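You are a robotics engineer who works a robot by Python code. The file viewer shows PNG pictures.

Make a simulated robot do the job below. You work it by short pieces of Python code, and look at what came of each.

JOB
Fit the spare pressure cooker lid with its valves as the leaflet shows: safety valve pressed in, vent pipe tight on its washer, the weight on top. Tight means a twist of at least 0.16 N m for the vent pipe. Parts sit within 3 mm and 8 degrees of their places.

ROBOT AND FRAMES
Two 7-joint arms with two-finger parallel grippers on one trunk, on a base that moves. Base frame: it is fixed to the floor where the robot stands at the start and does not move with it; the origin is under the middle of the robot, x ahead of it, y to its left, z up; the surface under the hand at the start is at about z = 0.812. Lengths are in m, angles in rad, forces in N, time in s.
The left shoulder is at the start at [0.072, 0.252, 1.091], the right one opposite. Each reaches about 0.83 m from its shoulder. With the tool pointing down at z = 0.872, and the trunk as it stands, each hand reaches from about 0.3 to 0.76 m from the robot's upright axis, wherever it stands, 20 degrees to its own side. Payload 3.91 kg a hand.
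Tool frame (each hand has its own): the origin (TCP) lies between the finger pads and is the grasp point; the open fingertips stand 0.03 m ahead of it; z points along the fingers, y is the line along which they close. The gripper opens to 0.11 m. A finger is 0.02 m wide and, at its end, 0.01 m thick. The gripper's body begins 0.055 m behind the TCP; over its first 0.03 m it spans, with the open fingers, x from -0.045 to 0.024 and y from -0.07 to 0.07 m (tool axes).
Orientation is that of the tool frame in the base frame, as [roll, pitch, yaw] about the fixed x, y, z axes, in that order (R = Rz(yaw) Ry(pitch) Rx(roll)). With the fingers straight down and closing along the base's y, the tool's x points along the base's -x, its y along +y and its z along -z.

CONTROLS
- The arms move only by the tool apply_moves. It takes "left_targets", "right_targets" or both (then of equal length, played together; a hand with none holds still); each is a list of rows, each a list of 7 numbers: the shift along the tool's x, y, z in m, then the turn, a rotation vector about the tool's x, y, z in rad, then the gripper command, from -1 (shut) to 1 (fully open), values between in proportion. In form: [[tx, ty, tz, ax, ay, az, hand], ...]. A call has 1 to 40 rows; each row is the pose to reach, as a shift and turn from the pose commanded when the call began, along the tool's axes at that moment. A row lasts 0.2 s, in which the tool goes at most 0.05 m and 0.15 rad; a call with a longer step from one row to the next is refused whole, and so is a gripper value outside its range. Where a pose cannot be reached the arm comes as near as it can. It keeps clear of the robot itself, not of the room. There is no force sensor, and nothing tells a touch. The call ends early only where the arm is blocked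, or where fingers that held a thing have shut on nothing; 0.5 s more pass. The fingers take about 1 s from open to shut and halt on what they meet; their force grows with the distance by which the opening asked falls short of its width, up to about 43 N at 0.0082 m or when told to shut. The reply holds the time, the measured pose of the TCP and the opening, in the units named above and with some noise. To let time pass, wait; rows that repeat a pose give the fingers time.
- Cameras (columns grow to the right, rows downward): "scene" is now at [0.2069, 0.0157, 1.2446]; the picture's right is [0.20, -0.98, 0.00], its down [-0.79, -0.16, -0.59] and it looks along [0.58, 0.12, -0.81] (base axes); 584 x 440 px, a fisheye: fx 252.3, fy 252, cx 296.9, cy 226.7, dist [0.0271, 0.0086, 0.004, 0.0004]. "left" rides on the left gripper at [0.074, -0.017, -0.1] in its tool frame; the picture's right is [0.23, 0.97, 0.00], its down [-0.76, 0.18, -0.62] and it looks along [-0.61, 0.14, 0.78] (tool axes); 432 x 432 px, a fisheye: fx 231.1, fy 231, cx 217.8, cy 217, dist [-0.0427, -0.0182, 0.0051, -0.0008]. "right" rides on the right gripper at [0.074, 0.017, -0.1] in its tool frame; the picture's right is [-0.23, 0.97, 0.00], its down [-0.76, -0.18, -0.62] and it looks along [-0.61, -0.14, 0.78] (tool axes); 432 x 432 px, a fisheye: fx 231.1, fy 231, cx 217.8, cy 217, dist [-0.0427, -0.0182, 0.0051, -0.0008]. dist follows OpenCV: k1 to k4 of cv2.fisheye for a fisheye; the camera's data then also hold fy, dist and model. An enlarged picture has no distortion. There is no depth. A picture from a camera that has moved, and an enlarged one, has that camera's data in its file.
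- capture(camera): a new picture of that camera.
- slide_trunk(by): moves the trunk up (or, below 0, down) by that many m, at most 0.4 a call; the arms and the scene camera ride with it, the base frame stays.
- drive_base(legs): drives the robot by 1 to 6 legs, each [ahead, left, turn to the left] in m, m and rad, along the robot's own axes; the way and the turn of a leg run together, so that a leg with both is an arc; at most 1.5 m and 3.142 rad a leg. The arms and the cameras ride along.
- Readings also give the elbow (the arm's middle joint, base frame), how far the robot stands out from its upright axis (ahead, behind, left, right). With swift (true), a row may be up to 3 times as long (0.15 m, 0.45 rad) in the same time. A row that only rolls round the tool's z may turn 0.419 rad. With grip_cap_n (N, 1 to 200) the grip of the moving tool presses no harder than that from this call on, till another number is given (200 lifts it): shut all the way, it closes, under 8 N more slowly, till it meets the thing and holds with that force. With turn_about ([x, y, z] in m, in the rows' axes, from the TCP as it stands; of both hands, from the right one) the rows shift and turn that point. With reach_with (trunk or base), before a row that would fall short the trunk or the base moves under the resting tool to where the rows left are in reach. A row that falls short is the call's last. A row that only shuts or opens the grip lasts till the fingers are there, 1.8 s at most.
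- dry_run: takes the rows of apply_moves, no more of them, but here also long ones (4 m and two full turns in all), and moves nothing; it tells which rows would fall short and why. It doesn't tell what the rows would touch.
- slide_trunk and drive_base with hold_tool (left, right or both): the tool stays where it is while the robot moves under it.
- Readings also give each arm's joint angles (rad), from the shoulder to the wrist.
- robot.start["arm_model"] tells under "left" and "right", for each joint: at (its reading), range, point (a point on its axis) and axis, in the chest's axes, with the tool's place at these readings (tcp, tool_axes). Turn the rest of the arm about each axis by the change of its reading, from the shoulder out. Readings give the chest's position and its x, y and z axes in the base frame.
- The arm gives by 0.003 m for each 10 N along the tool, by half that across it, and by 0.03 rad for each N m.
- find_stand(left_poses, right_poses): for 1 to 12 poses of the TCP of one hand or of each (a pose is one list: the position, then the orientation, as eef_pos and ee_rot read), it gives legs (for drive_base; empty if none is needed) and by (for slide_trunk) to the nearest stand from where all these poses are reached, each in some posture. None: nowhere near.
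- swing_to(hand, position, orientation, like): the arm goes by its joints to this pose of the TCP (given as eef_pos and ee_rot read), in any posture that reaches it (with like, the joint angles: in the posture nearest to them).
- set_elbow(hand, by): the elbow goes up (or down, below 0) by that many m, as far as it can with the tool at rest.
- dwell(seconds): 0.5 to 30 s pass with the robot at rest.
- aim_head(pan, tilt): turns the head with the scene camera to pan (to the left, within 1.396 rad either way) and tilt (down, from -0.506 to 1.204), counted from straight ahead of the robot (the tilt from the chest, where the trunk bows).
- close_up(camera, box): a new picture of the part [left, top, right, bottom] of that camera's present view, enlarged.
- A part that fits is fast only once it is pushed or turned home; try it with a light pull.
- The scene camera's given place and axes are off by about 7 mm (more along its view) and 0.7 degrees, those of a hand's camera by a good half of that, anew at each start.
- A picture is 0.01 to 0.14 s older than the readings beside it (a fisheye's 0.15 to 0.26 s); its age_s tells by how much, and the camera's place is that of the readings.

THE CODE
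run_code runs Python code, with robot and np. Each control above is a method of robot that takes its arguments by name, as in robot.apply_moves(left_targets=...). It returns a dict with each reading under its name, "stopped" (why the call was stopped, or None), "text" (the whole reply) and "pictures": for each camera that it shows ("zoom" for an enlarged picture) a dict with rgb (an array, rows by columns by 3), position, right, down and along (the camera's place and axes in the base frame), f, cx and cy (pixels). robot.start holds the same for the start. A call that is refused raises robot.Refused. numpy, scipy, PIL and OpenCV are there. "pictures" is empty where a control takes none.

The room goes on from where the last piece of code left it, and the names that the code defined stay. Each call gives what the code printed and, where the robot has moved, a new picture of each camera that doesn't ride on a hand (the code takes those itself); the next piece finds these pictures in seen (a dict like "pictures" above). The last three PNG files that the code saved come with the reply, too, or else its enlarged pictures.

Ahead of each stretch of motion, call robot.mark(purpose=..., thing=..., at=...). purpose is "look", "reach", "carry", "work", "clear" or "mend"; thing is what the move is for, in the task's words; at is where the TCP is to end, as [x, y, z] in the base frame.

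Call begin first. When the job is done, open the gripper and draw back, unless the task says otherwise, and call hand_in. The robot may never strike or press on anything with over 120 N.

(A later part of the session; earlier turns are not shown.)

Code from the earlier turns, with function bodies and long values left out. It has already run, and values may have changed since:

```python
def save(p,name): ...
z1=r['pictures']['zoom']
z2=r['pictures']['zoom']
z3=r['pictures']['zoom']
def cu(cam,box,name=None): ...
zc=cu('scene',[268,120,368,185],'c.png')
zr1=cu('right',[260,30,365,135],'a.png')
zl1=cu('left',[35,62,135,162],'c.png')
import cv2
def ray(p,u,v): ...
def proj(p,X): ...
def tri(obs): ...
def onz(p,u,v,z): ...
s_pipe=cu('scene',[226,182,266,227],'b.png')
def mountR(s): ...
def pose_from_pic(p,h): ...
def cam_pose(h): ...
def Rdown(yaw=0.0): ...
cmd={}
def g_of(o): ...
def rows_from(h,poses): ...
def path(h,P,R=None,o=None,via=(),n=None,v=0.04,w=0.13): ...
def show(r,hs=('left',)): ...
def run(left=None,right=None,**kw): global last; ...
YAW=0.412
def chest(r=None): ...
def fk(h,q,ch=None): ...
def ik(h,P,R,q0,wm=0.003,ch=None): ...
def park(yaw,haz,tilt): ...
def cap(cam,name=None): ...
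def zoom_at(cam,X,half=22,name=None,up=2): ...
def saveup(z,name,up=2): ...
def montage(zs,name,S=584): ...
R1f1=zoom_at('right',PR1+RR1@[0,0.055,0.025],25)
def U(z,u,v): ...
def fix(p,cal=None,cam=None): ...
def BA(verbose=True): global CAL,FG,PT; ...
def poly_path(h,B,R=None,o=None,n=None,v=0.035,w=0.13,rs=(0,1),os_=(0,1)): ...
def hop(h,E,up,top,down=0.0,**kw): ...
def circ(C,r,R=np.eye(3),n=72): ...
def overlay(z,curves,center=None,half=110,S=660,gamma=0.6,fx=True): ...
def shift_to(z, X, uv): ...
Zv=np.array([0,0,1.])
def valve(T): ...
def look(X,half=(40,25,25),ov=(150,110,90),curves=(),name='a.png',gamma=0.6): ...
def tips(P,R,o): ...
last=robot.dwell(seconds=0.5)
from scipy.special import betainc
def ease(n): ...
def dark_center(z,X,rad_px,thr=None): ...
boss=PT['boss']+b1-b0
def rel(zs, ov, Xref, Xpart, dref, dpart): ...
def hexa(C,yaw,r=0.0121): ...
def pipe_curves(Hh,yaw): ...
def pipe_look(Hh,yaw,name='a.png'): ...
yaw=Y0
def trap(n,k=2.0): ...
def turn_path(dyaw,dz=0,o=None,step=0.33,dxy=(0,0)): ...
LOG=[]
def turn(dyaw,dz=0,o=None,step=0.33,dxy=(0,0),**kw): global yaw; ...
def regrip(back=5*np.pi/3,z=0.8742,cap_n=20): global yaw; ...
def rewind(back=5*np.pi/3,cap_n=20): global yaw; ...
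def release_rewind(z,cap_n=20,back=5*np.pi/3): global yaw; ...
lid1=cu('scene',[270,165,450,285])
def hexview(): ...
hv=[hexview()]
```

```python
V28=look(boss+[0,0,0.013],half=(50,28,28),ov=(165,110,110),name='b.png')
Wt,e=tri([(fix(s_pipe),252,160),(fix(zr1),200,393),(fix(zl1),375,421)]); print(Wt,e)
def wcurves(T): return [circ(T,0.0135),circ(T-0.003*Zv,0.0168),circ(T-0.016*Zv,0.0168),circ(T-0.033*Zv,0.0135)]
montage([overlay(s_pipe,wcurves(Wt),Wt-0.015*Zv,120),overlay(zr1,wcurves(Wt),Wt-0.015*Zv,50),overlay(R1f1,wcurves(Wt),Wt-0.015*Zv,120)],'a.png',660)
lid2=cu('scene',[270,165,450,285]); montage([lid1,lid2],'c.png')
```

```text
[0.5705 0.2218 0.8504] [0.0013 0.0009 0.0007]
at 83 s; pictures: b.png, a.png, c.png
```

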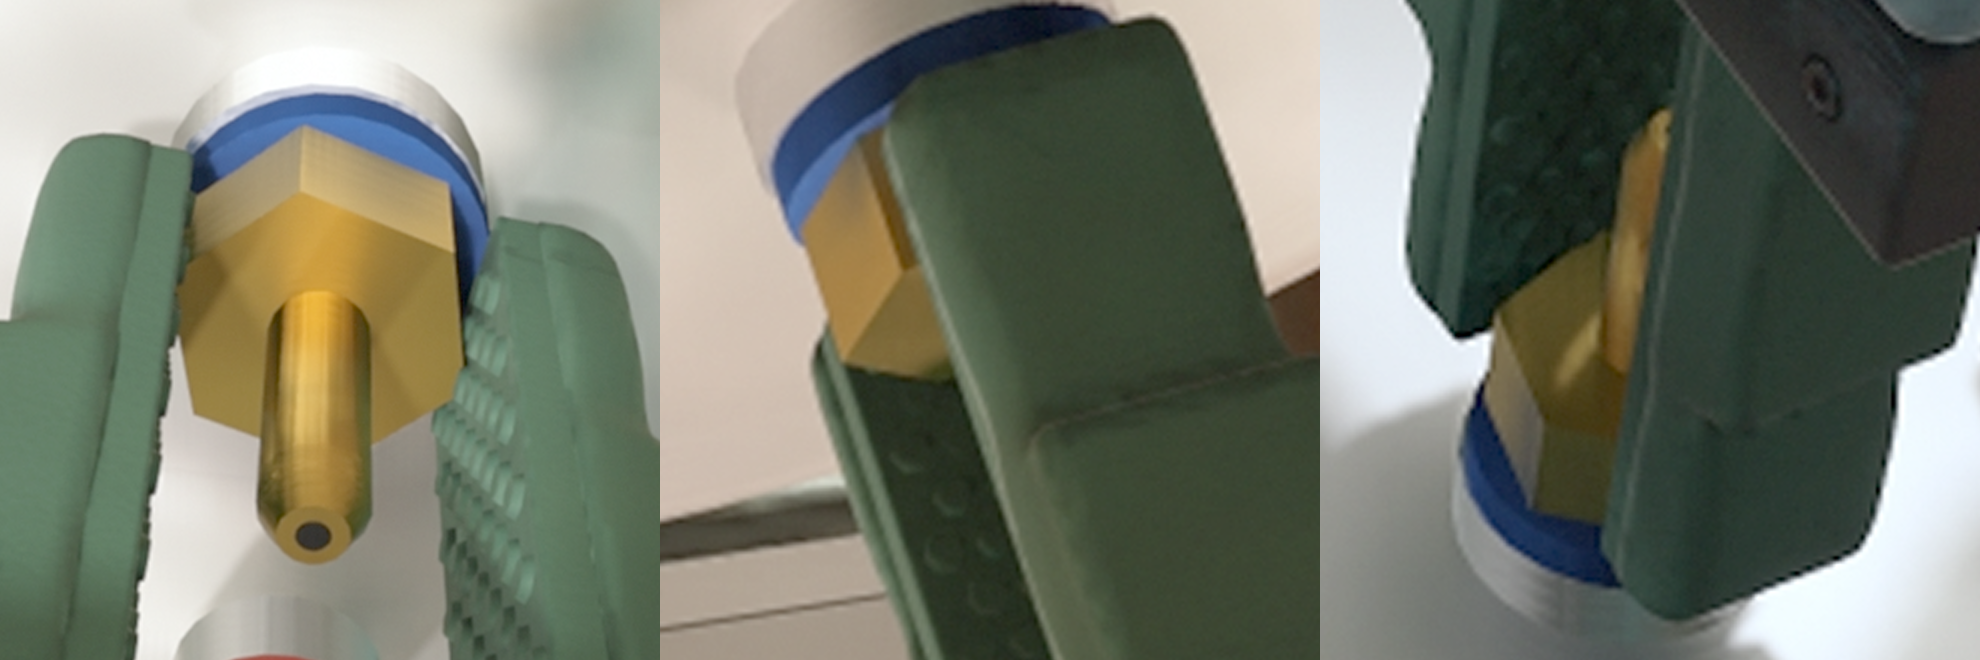

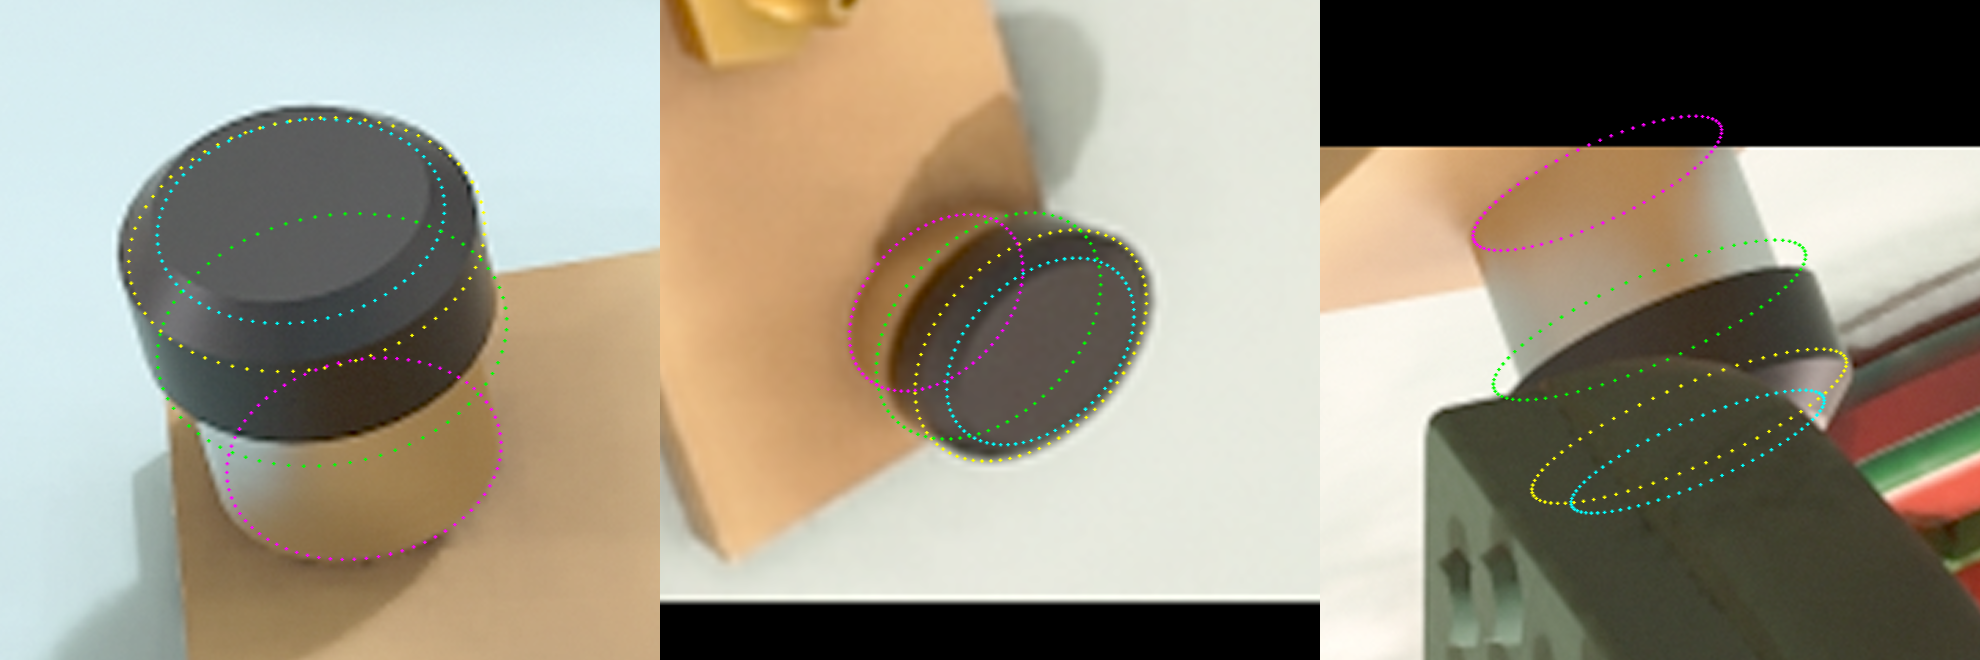

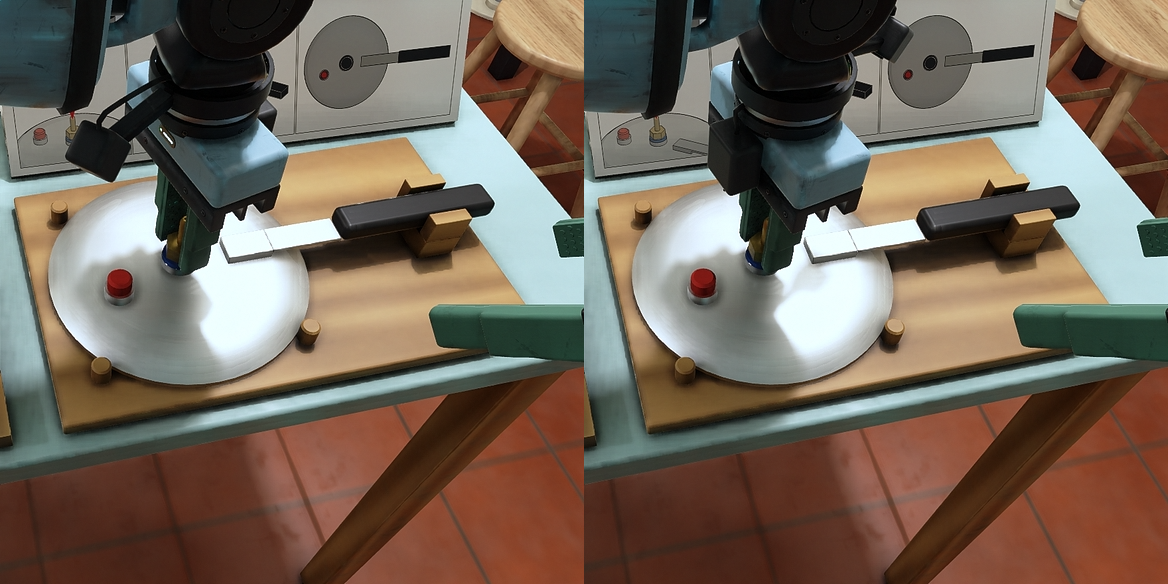

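```python
robot.mark(purpose='clear',thing='vent pipe',at=[boss[0],boss[1],0.915])
P=cmd['left'][0]+[0,0,0.001]
run(left=[(P,cmd['left'][1],0.037)])
Wt=np.array([0.5705,0.2222,0.8525])
Pw=np.array([Wt[0]+0.0004,Wt[1],0.863]); YW=YAW-np.pi
robot.mark(purpose='reach',thing='weight',at=Pw.tolist())
N=17
pp=hop('left',Pw,0.038,0.935,0.03,o=0.054,n=N,os_=(0.15,0.7))
ss=betainc(1.4,2.2,np.arange(1,N+1)/N)
pp=[(p,Rdown(yaw+(YW-yaw)*s),o) for (p,_,o),s in zip(pp,ss)]
dr=robot.dry_run(left_targets=rows_from('left',pp))['text']; print(np.diff(ss).max()*(YW-yaw),dr); assert 'every row' in dr
run(left=pp); yaw=YW
PL,RLc=cam_pose('left'); Th=PL+RLc@[0,0,PL[2]-Wt[2]]
def wcurves(T): return [circ(T,0.0128),circ(T-0.0035*Zv,0.0168),circ(T-0.0148*Zv,0.0168),circ(T-0.0357*Zv,0.014)]
V29=look(Wt-0.012*Zv,half=(58,25,25),ov=(200,130,130),curves=wcurves(Th)+[tips(PL,RLc,last['left_opening'])])
Hs=np.array([boss[0],boss[1],0.8513])
zs=[zoom_at('right',Hs,25),zoom_at('scene',Hs,25)]
montage([overlay(z,[circ(Hs+0.0248*Zv,0.0025),circ(boss-0.004*Zv,0.0137)],Hs,130) for z in zs],'c.png',660)
```

```text
t 83.6 stopped None
left cmd [0.5568 0.0108 0.8725] cam-derived [0.5543 0.0092 0.8741] err mm [-2.4895 -1.6717  1.6026] roterr [ 0.0032 -0.0021 -0.0001] read [0.5563, 0.0085, 0.8732] open 0.0376 
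 q [2.089, 0.168, -1.639, 1.326, 1.574, -1.503, -2.906] elbow [0.4086, 0.2773, 1.0857]
0.12140025835847311 every row is in reach
t 87.2 stopped None
left cmd [0.5709 0.2222 0.863 ] cam-derived [0.5712 0.2217 0.862 ] err mm [ 0.2637 -0.4895 -1.0092] roterr [0.0001 0.0001 0.0014] read [0.5704, 0.2229, 0.8623] open 0.0533 
 q [2.089, 0.674, -1.669, 1.541, 1.567, -1.464, -1.864] elbow [0.3494, 0.4393, 1.0825]
at 87 s; pictures: scene, a.png, c.png
```

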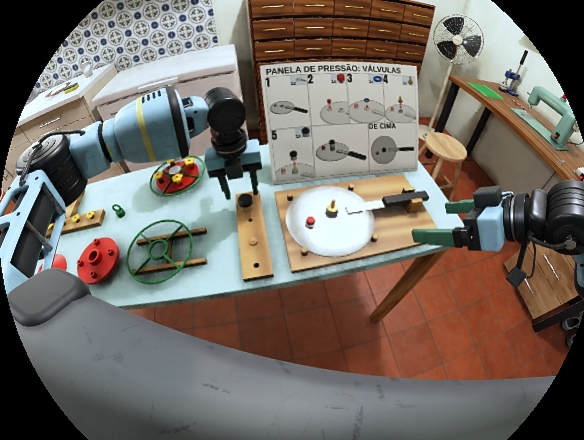

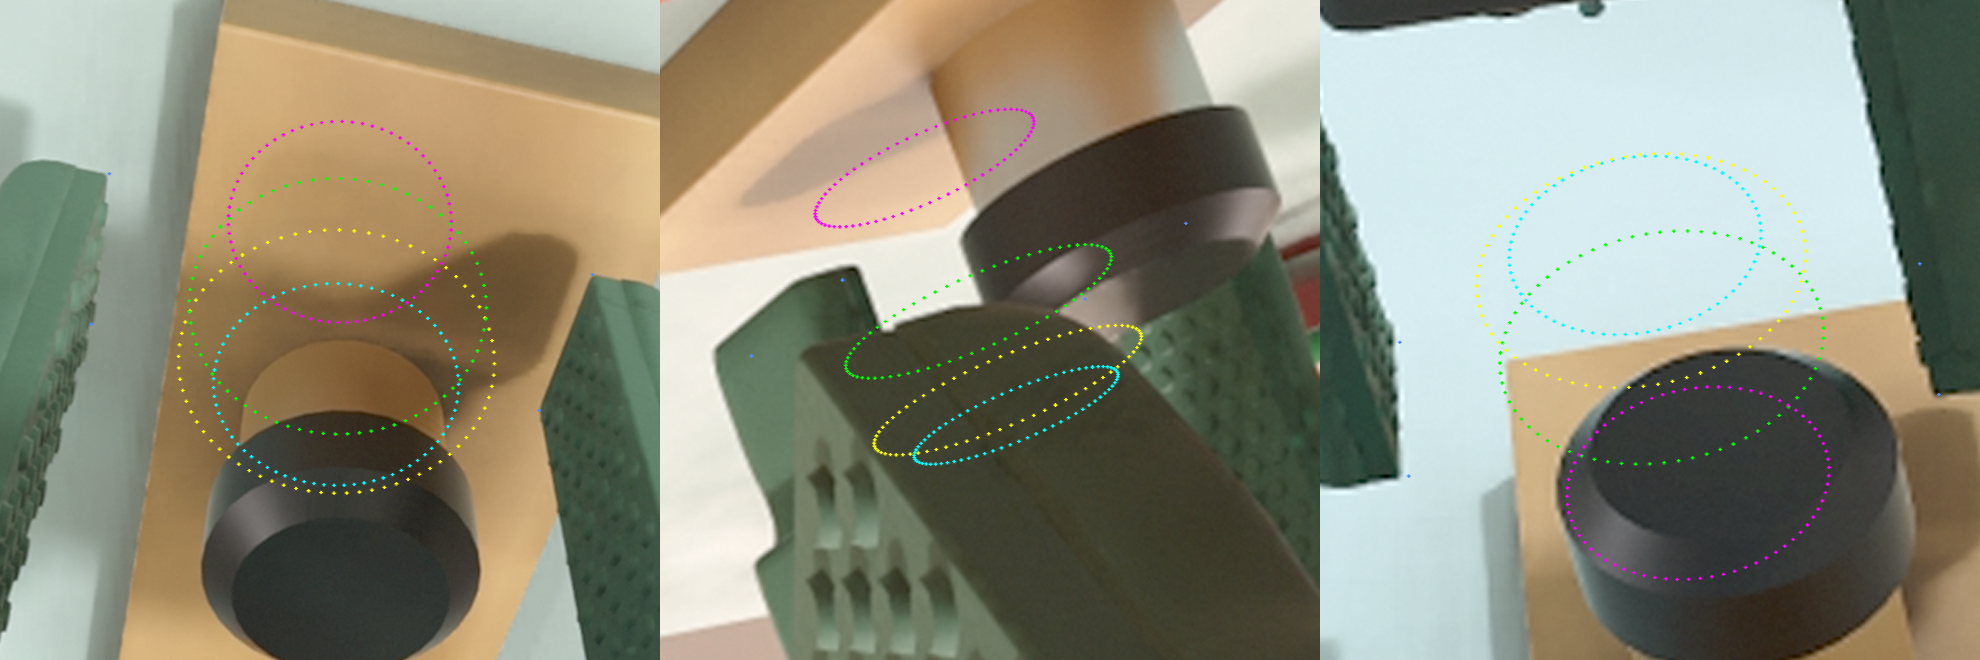

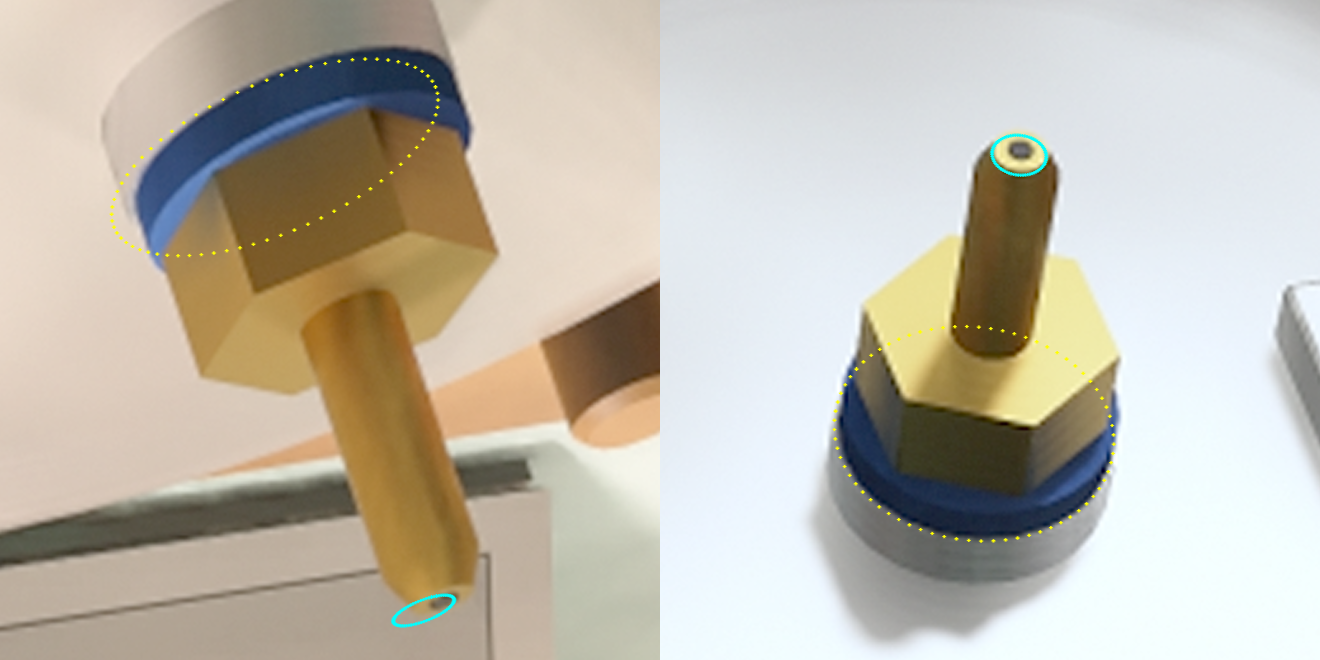

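```python
def unov(z,center,half,u,v,S=660):
    c=proj(fix(z),center); sc=S/(2*half); return (fix(z),c[0]+(u-S/2)/sc,c[1]+(v-S/2)/sc)
C=Wt-0.012*Zv
o=[unov(V29[0],C,200,340,595),unov(V29[2],C,130,1731-1320,447)]
W2,e=tri(o); print(W2,e,W2-Wt,[onz(*x,0.8525) for x in o])
last=robot.dwell(seconds=0.5); show(last)
PL,RLc=cam_pose('left')
V30=look(W2-0.012*Zv,half=(58,25,25),ov=(200,130,130),curves=wcurves(W2))
print('in tool',RLc.T@(W2-PL))
montage([z3,cu('scene',[205,180,305,285])],'b.png')
```

```text
[0.5468 0.2033 0.8516] [0.0001 0.0001] [-0.0237 -0.0189 -0.0009] [array([0.5475, 0.2039, 0.8525]), array([0.5461, 0.2028, 0.8525])]
t 87.7 stopped None
left cmd [0.5709 0.2222 0.863 ] cam-derived [0.5711 0.2215 0.8622] err mm [ 0.202  -0.6522 -0.8041] roterr [0.0001 0.     0.0004] read [0.5703, 0.2228, 0.8626] open 0.0533 
 q [2.089, 0.674, -1.669, 1.541, 1.567, -1.464, -1.862] elbow [0.3494, 0.4393, 1.0825]
in tool [-0.0295  0.007   0.0106]
at 88 s; pictures: scene, a.png, b.png
```

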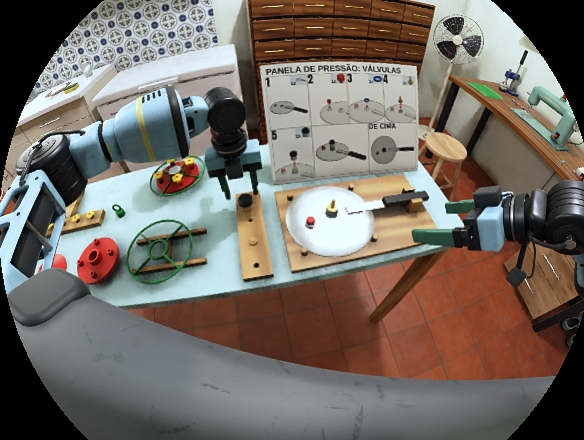

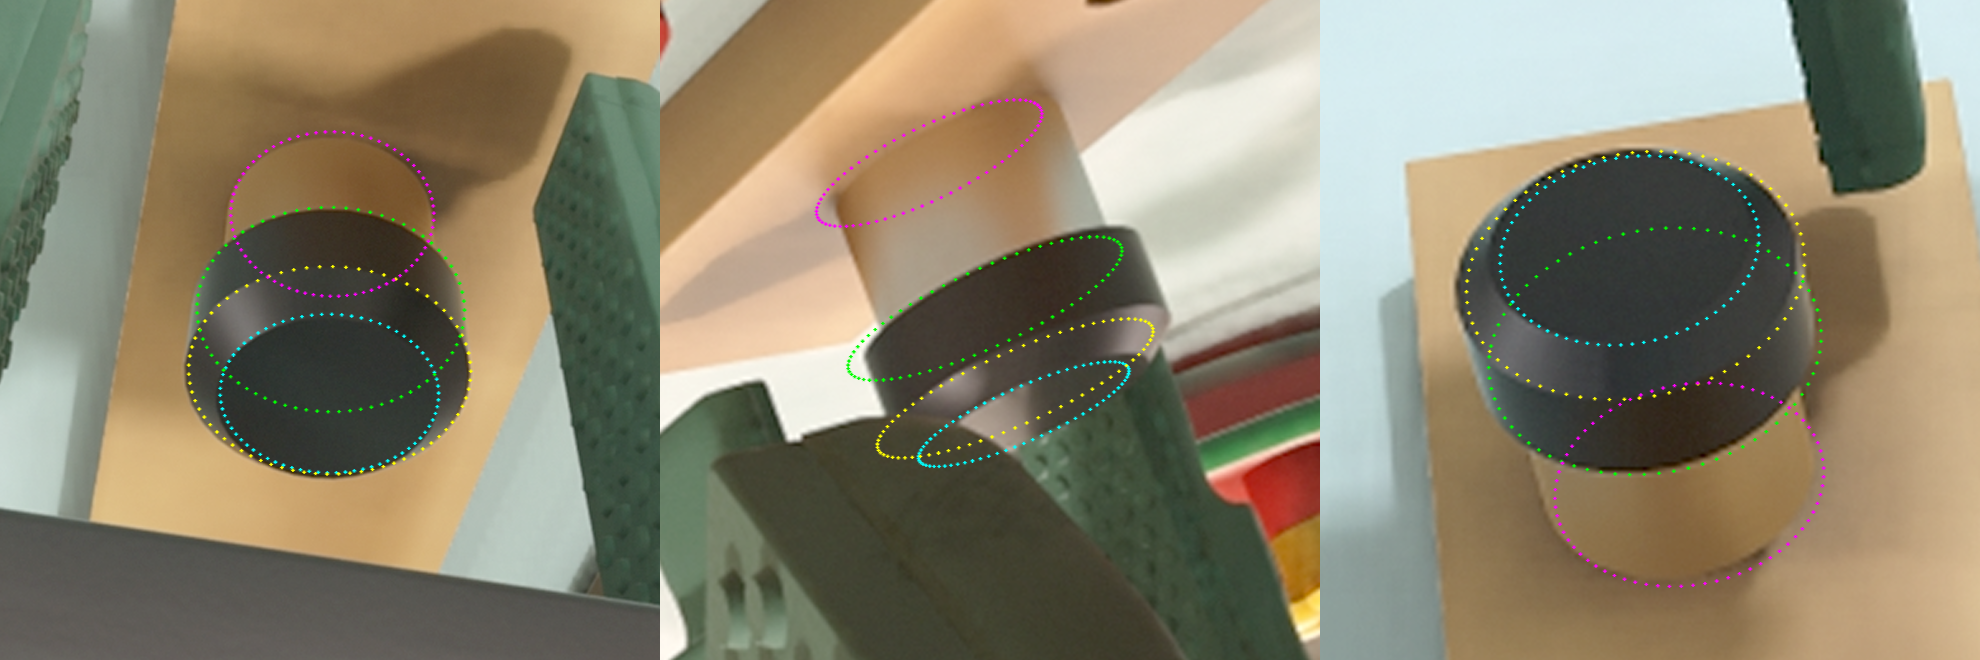

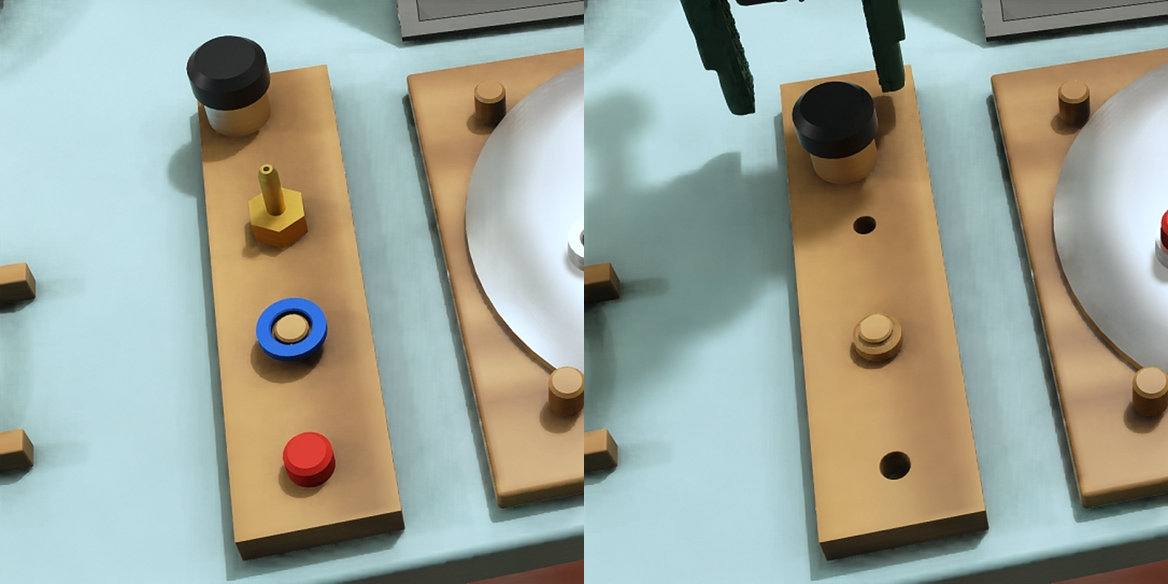

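```python
dt=RLc.T@(W2+[0,0.0002,0]-PL); R=cmd['left'][1]; S=cmd['left'][0]
E=S+R@[dt[0],dt[1],0]
robot.mark(purpose='mend',thing='weight',at=E.tolist())
run(left=path('left',E,via=[S+R@[dt[0]*0.3,dt[1],0]],n=6))
PL,RLc=cam_pose('left'); Th=PL+RLc@[0,0,PL[2]-W2[2]]
V31=look(W2-0.012*Zv,half=(58,25,25),ov=(200,130,130),curves=wcurves(Th))
print('in tool',RLc.T@(W2-PL))
```

```text
t 89.2 stopped None
left cmd [0.5466 0.2041 0.863 ] cam-derived [0.5453 0.2046 0.8632] err mm [-1.3277  0.4165  0.2102] roterr [ 0.0009 -0.0017  0.0005] read [0.5455, 0.2029, 0.8636] open 0.0533 
 q [2.101, 0.682, -1.686, 1.651, 1.566, -1.456, -1.759] elbow [0.3497, 0.4395, 1.086]
in tool [0.0009 0.0018 0.0116]
at 89 s; pictures: scene, a.png
```

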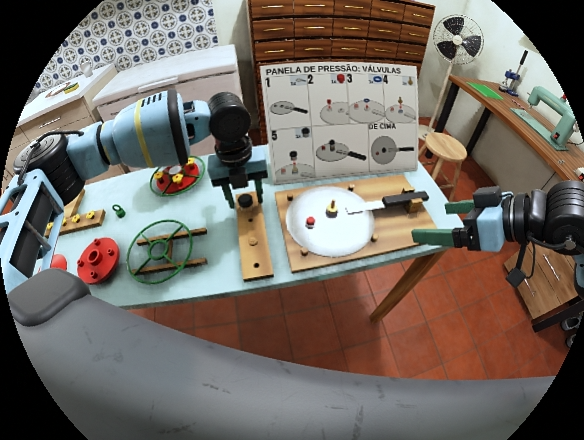

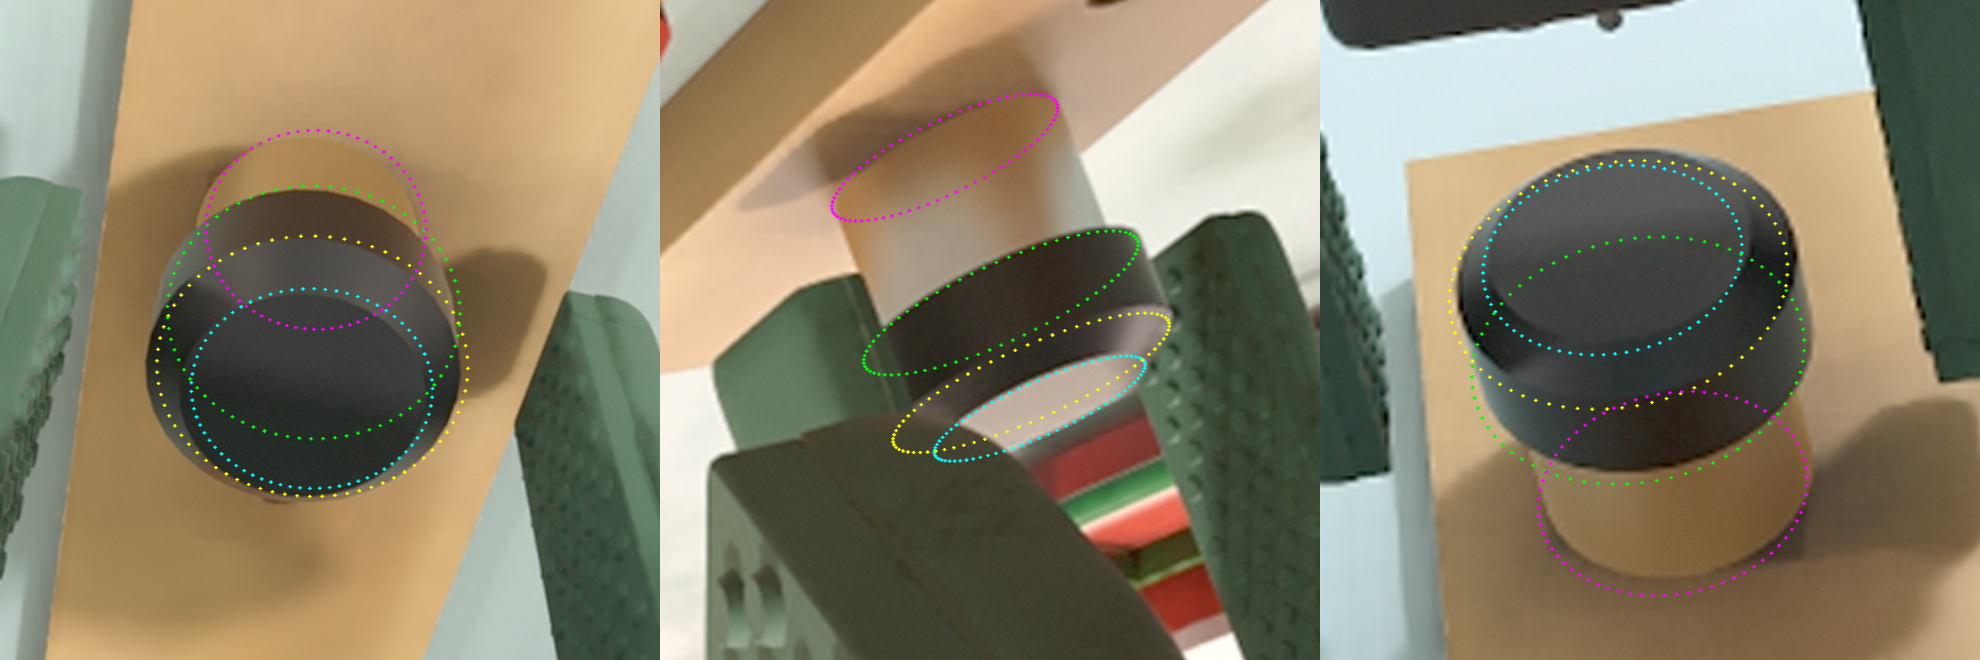

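```python
R=cmd['left'][1]; P=cmd['left'][0]+R@[0,-0.0008,0]
robot.mark(purpose='reach',thing='weight',at=P.tolist())
r=run(left=[(P,R,0.042),(P,R,0.0)],grip_cap_n=20)
assert 0.029<r['left_opening']<0.036
robot.mark(purpose='carry',thing='weight',at=[boss[0],boss[1],0.90])
E=np.array([0.5566,0.0109,0.929])
run(left=hop('left',E,0.012,0.96,0.006,n=15))
PL,RLc=cam_pose('left'); Th=PL+RLc@[0,0,0.0108]
ptip=np.array([boss[0],boss[1],0.8765])
def lidcurves(): return [circ(ptip,0.0025),circ(boss-0.004*Zv,0.0137)]
V32=look(ptip+0.002*Zv,half=(66,45,32),ov=(215,215,200),curves=wcurves(Th)+lidcurves())
print(Th-ptip)
```

```text
t 90.9 stopped None
left cmd [0.5463 0.2049 0.863 ] cam-derived [0.5465 0.204  0.8639] err mm [ 0.1791 -0.8442  0.9155] roterr [-0.0002 -0.0015 -0.0001] read [0.5473, 0.2045, 0.8624] open 0.0324 
 q [2.101, 0.684, -1.684, 1.649, 1.564, -1.456, -1.763] elbow [0.3497, 0.4395, 1.086]
t 94.0 stopped None
left cmd [0.5566 0.0109 0.929 ] cam-derived [0.5562 0.0107 0.9301] err mm [-0.416  -0.248   1.0961] roterr [-0.0013 -0.001  -0.0001] read [0.5567, 0.0104, 0.9284] open 0.0324 
 q [2.189, 0.171, -1.613, 1.323, 1.663, -1.564, -1.58] elbow [0.4043, 0.2808, 1.1158]
[-0.0006  0.      0.0428]
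at 94 s; pictures: scene, a.png
```

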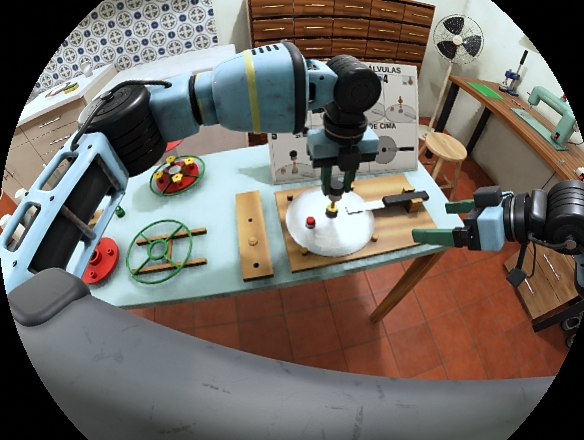

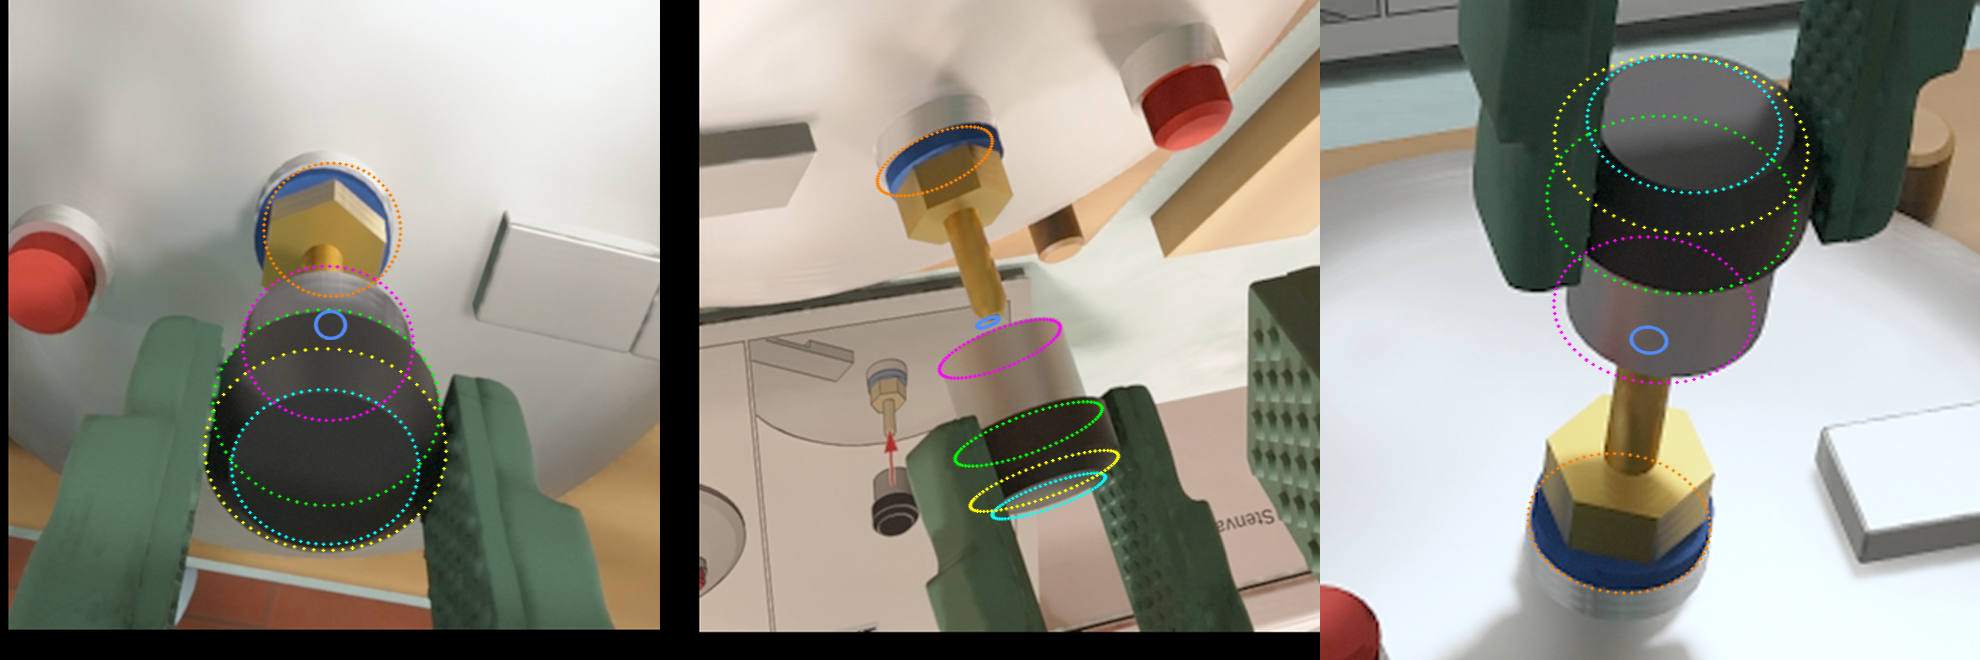

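```python
Bw=Th-0.0357*Zv
d=rel(V32,(215,215,200),ptip,Bw,[(-8,-2),(6,-6),(0,0)],[(-2,2),(2,-3),(10,-5)]); print(d)
S=cmd['left'][0]; E=S+[-0.9*d[0],-0.9*d[1],-(d[2]+0.005)]
run(left=path('left',E,via=[[E[0],E[1],S[2]-0.001],[E[0],E[1],S[2]-0.003]],n=6))
Th=ptip+(0.0357-0.005)*Zv
V33=look(ptip+0.0*Zv,half=(66,38,30),ov=(200,200,180),curves=wcurves(Th)+lidcurves())
```

```text
res px [ 0.7  0.1  0.3  0.4 -0.5  0.4]
[-0.0002 -0.0011  0.0078]
t 95.4 stopped None
left cmd [0.5568 0.0119 0.9162] cam-derived [0.5557 0.012  0.9169] err mm [-1.1167  0.114   0.6743] roterr [-0.001   0.0008  0.0013] read [0.5576, 0.0108, 0.9165] open 0.0324 
 q [2.168, 0.175, -1.621, 1.328, 1.646, -1.548, -1.578] elbow [0.4054, 0.2795, 1.1106]
at 95 s; pictures: scene, a.png
```

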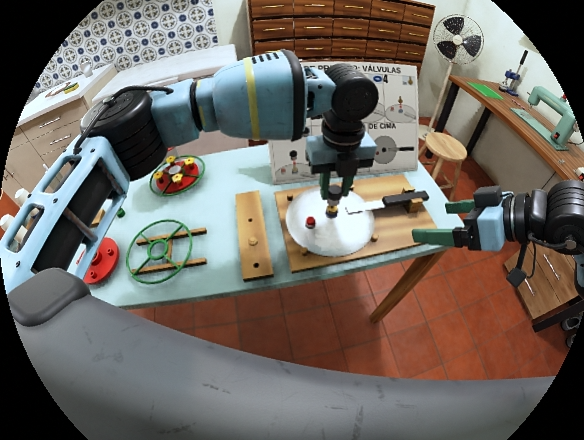

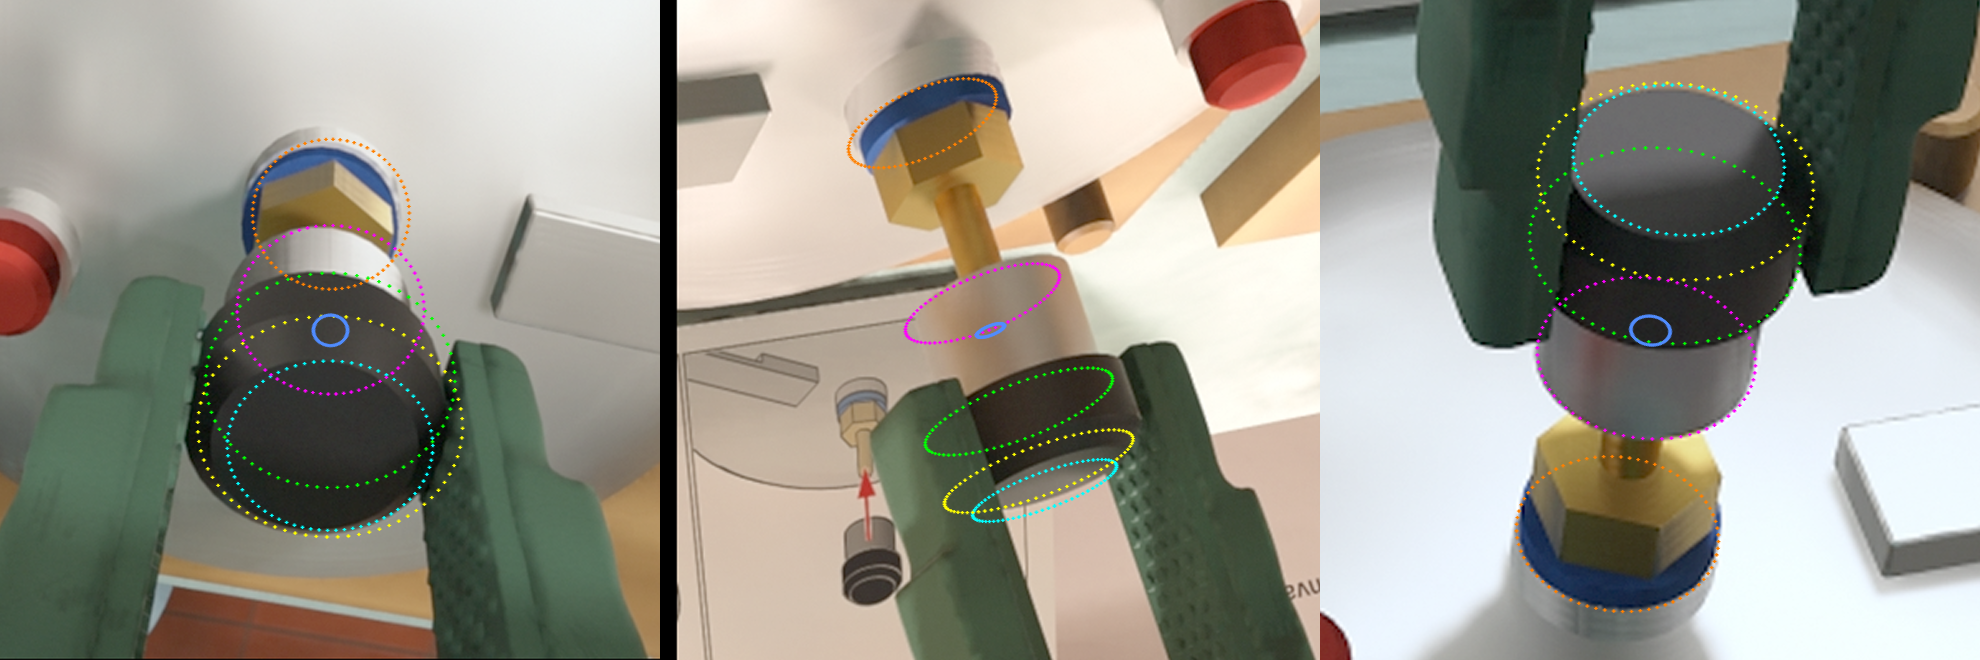

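```python
E=cmd['left'][0]+[0,-0.0002,-0.0195]
run(left=path('left',E,n=6))
PL,RLc=cam_pose('left'); Th=np.array([boss[0],boss[1],PL[2]-0.0105])
V34=look(ptip-0.012*Zv,half=(66,34,28),ov=(200,170,150),curves=wcurves(Th)+lidcurves())
print('weight bottom',Th[2]-0.0357)
```

```text
t 96.7 stopped None
left cmd [0.5568 0.0117 0.8967] cam-derived [0.5557 0.0112 0.9021] err mm [-1.1083 -0.4886  5.4316] roterr [-0.0043  0.0008 -0.0003] read [0.5569, 0.0117, 0.9016] open 0.0324 
 q [2.157, 0.175, -1.651, 1.33, 1.642, -1.511, -1.578] elbow [0.4045, 0.2803, 1.1068]
weight bottom 0.8559162028101506
at 97 s; pictures: scene, a.png
```

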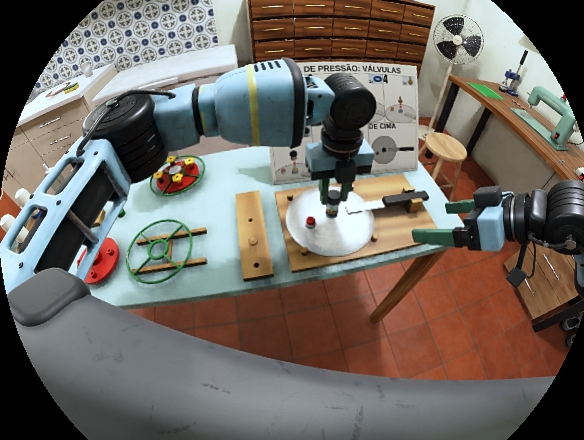

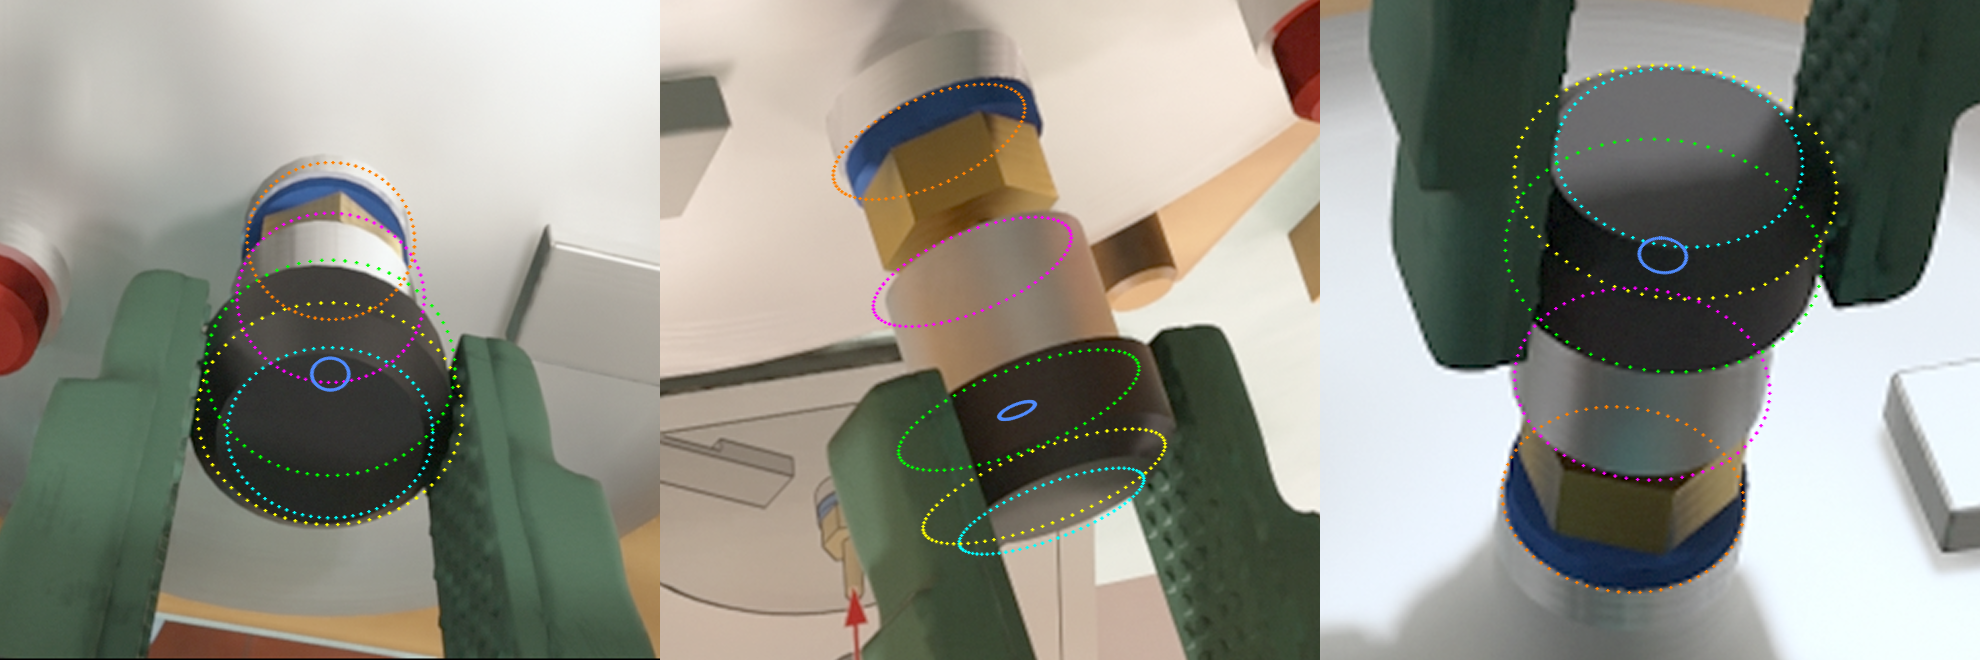

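```python
BLc=onz(fix(z2),12,178,0.8025); BRc=onz(fix(z2),455,123,0.8025)
ex=(BRc-BLc)/np.linalg.norm(BRc-BLc); nb=np.cross(Zv,ex); print(BLc,BRc,nb)
o_,d_=ray(fix(z1),540,100); TR=o_+d_*((BRc-o_)@ex)/(d_@ex); ey=(TR-BRc)/np.linalg.norm(TR-BRc); print(ey)
nn=np.cross(ex,ey); zc['cam']='scene'
o_,d_=ray(fix(zc),366,265); Cc=o_+d_*((BLc-o_)@nn)/(d_@nn)
def rect(z,C,half=0.025,S=750):
    g=np.linspace(-half,half,S); X=C+g[None,:,None]*ex-g[:,None,None]*ey
    uv=proj(fix(z),X.reshape(-1,3)).reshape(S,S,2).astype(np.float32)
    return cv2.remap(z['rgb'],uv[...,0],uv[...,1],cv2.INTER_CUBIC)
zrr=zoom_at('right',Cc,20)
montage([rect(zc,Cc),rect(zrr,Cc)],'a.png',750)
```

```text
[0.6448 0.1672 0.8025] [ 0.798  -0.2237  0.8025] [ 0.931  0.365 -0.   ]
[0.4585 0.1797 0.8703]
at 97 s; pictures: a.png
```

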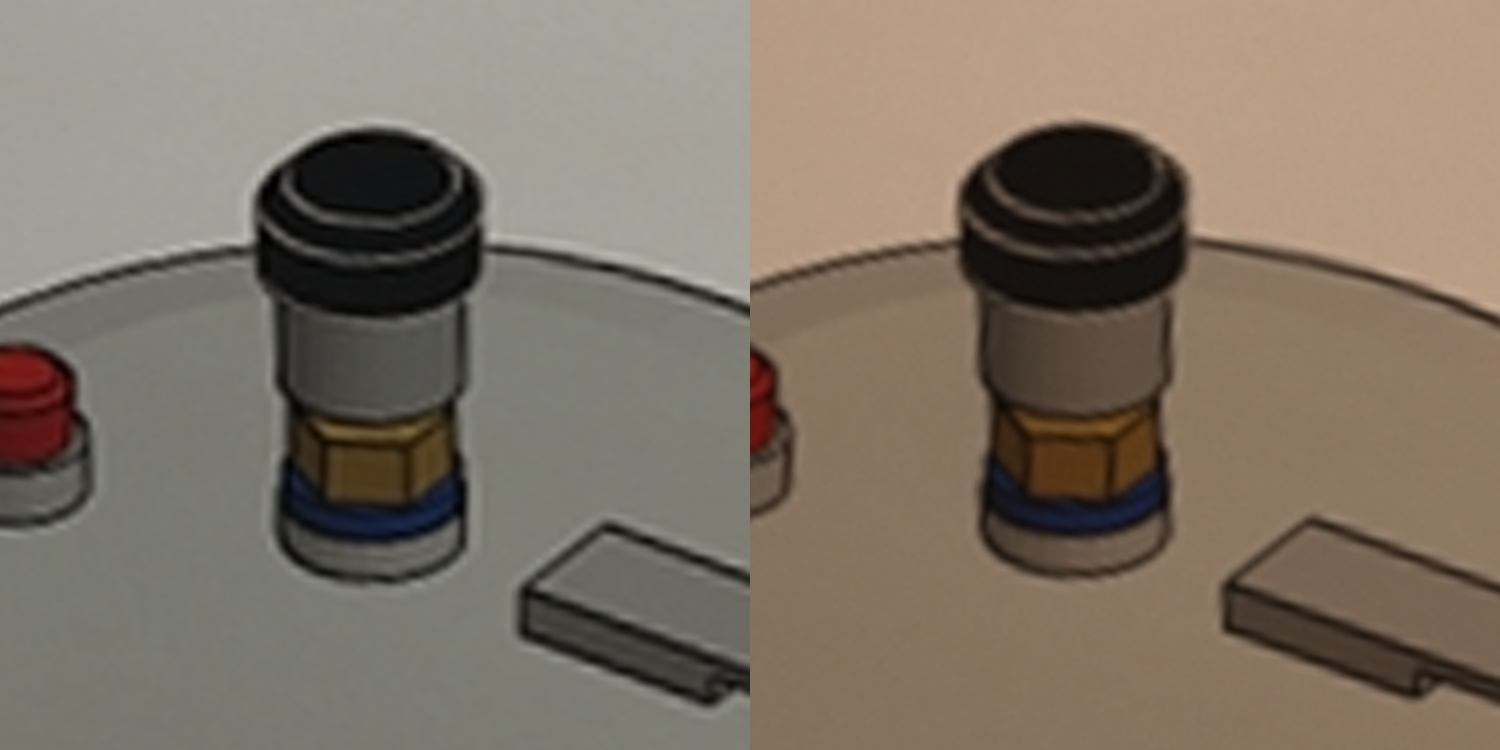

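```python
R=cmd['left'][1]; P=cmd['left'][0].copy(); P[2]=0.9012
Eend=np.array([0.50,0.16,1.03])
robot.mark(purpose='clear',thing='weight',at=Eend.tolist())
keep=cmd['left']; cmd['left']=[P,R,0.054]; pp=hop('left',Eend,0.035,1.02,0.0,o=0.11,n=11,os_=(0.15,1)); cmd['left']=keep
run(left=[(P,R,0.0),(P,R,0.054)]+pp)
Th=np.array([boss[0],boss[1],0.8917])
zs=[zoom_at('right',(0.545,0.025,0.86),40),zoom_at('scene',(0.545,0.025,0.86),28)]
montage([zs[0],zs[1]],'a.png',800)
montage([z2,cu('scene',[270,165,450,285])],'b.png')
zq=[zoom_at('right',Th-0.03*Zv,34),zoom_at('scene',Th-0.03*Zv,25),zoom_at('left',Th-0.03*Zv,35)]
montage([overlay(z,wcurves(Th)+lidcurves(),Th-0.03*Zv,170) for z in zq],'c.png',660)
```

```text
t 99.7 stopped None
left cmd [0.5  0.16 1.03] cam-derived [0.499  0.1593 1.0301] err mm [-0.961  -0.6819  0.0701] roterr [ 0.0007 -0.0025  0.0005] read [0.4997, 0.1589, 1.0295] open 0.1076 
 q [2.356, 0.63, -1.524, 1.751, 1.815, -1.724, -1.583] elbow [0.3507, 0.4223, 1.1655]
at 100 s; pictures: scene, a.png, b.png, c.png
```

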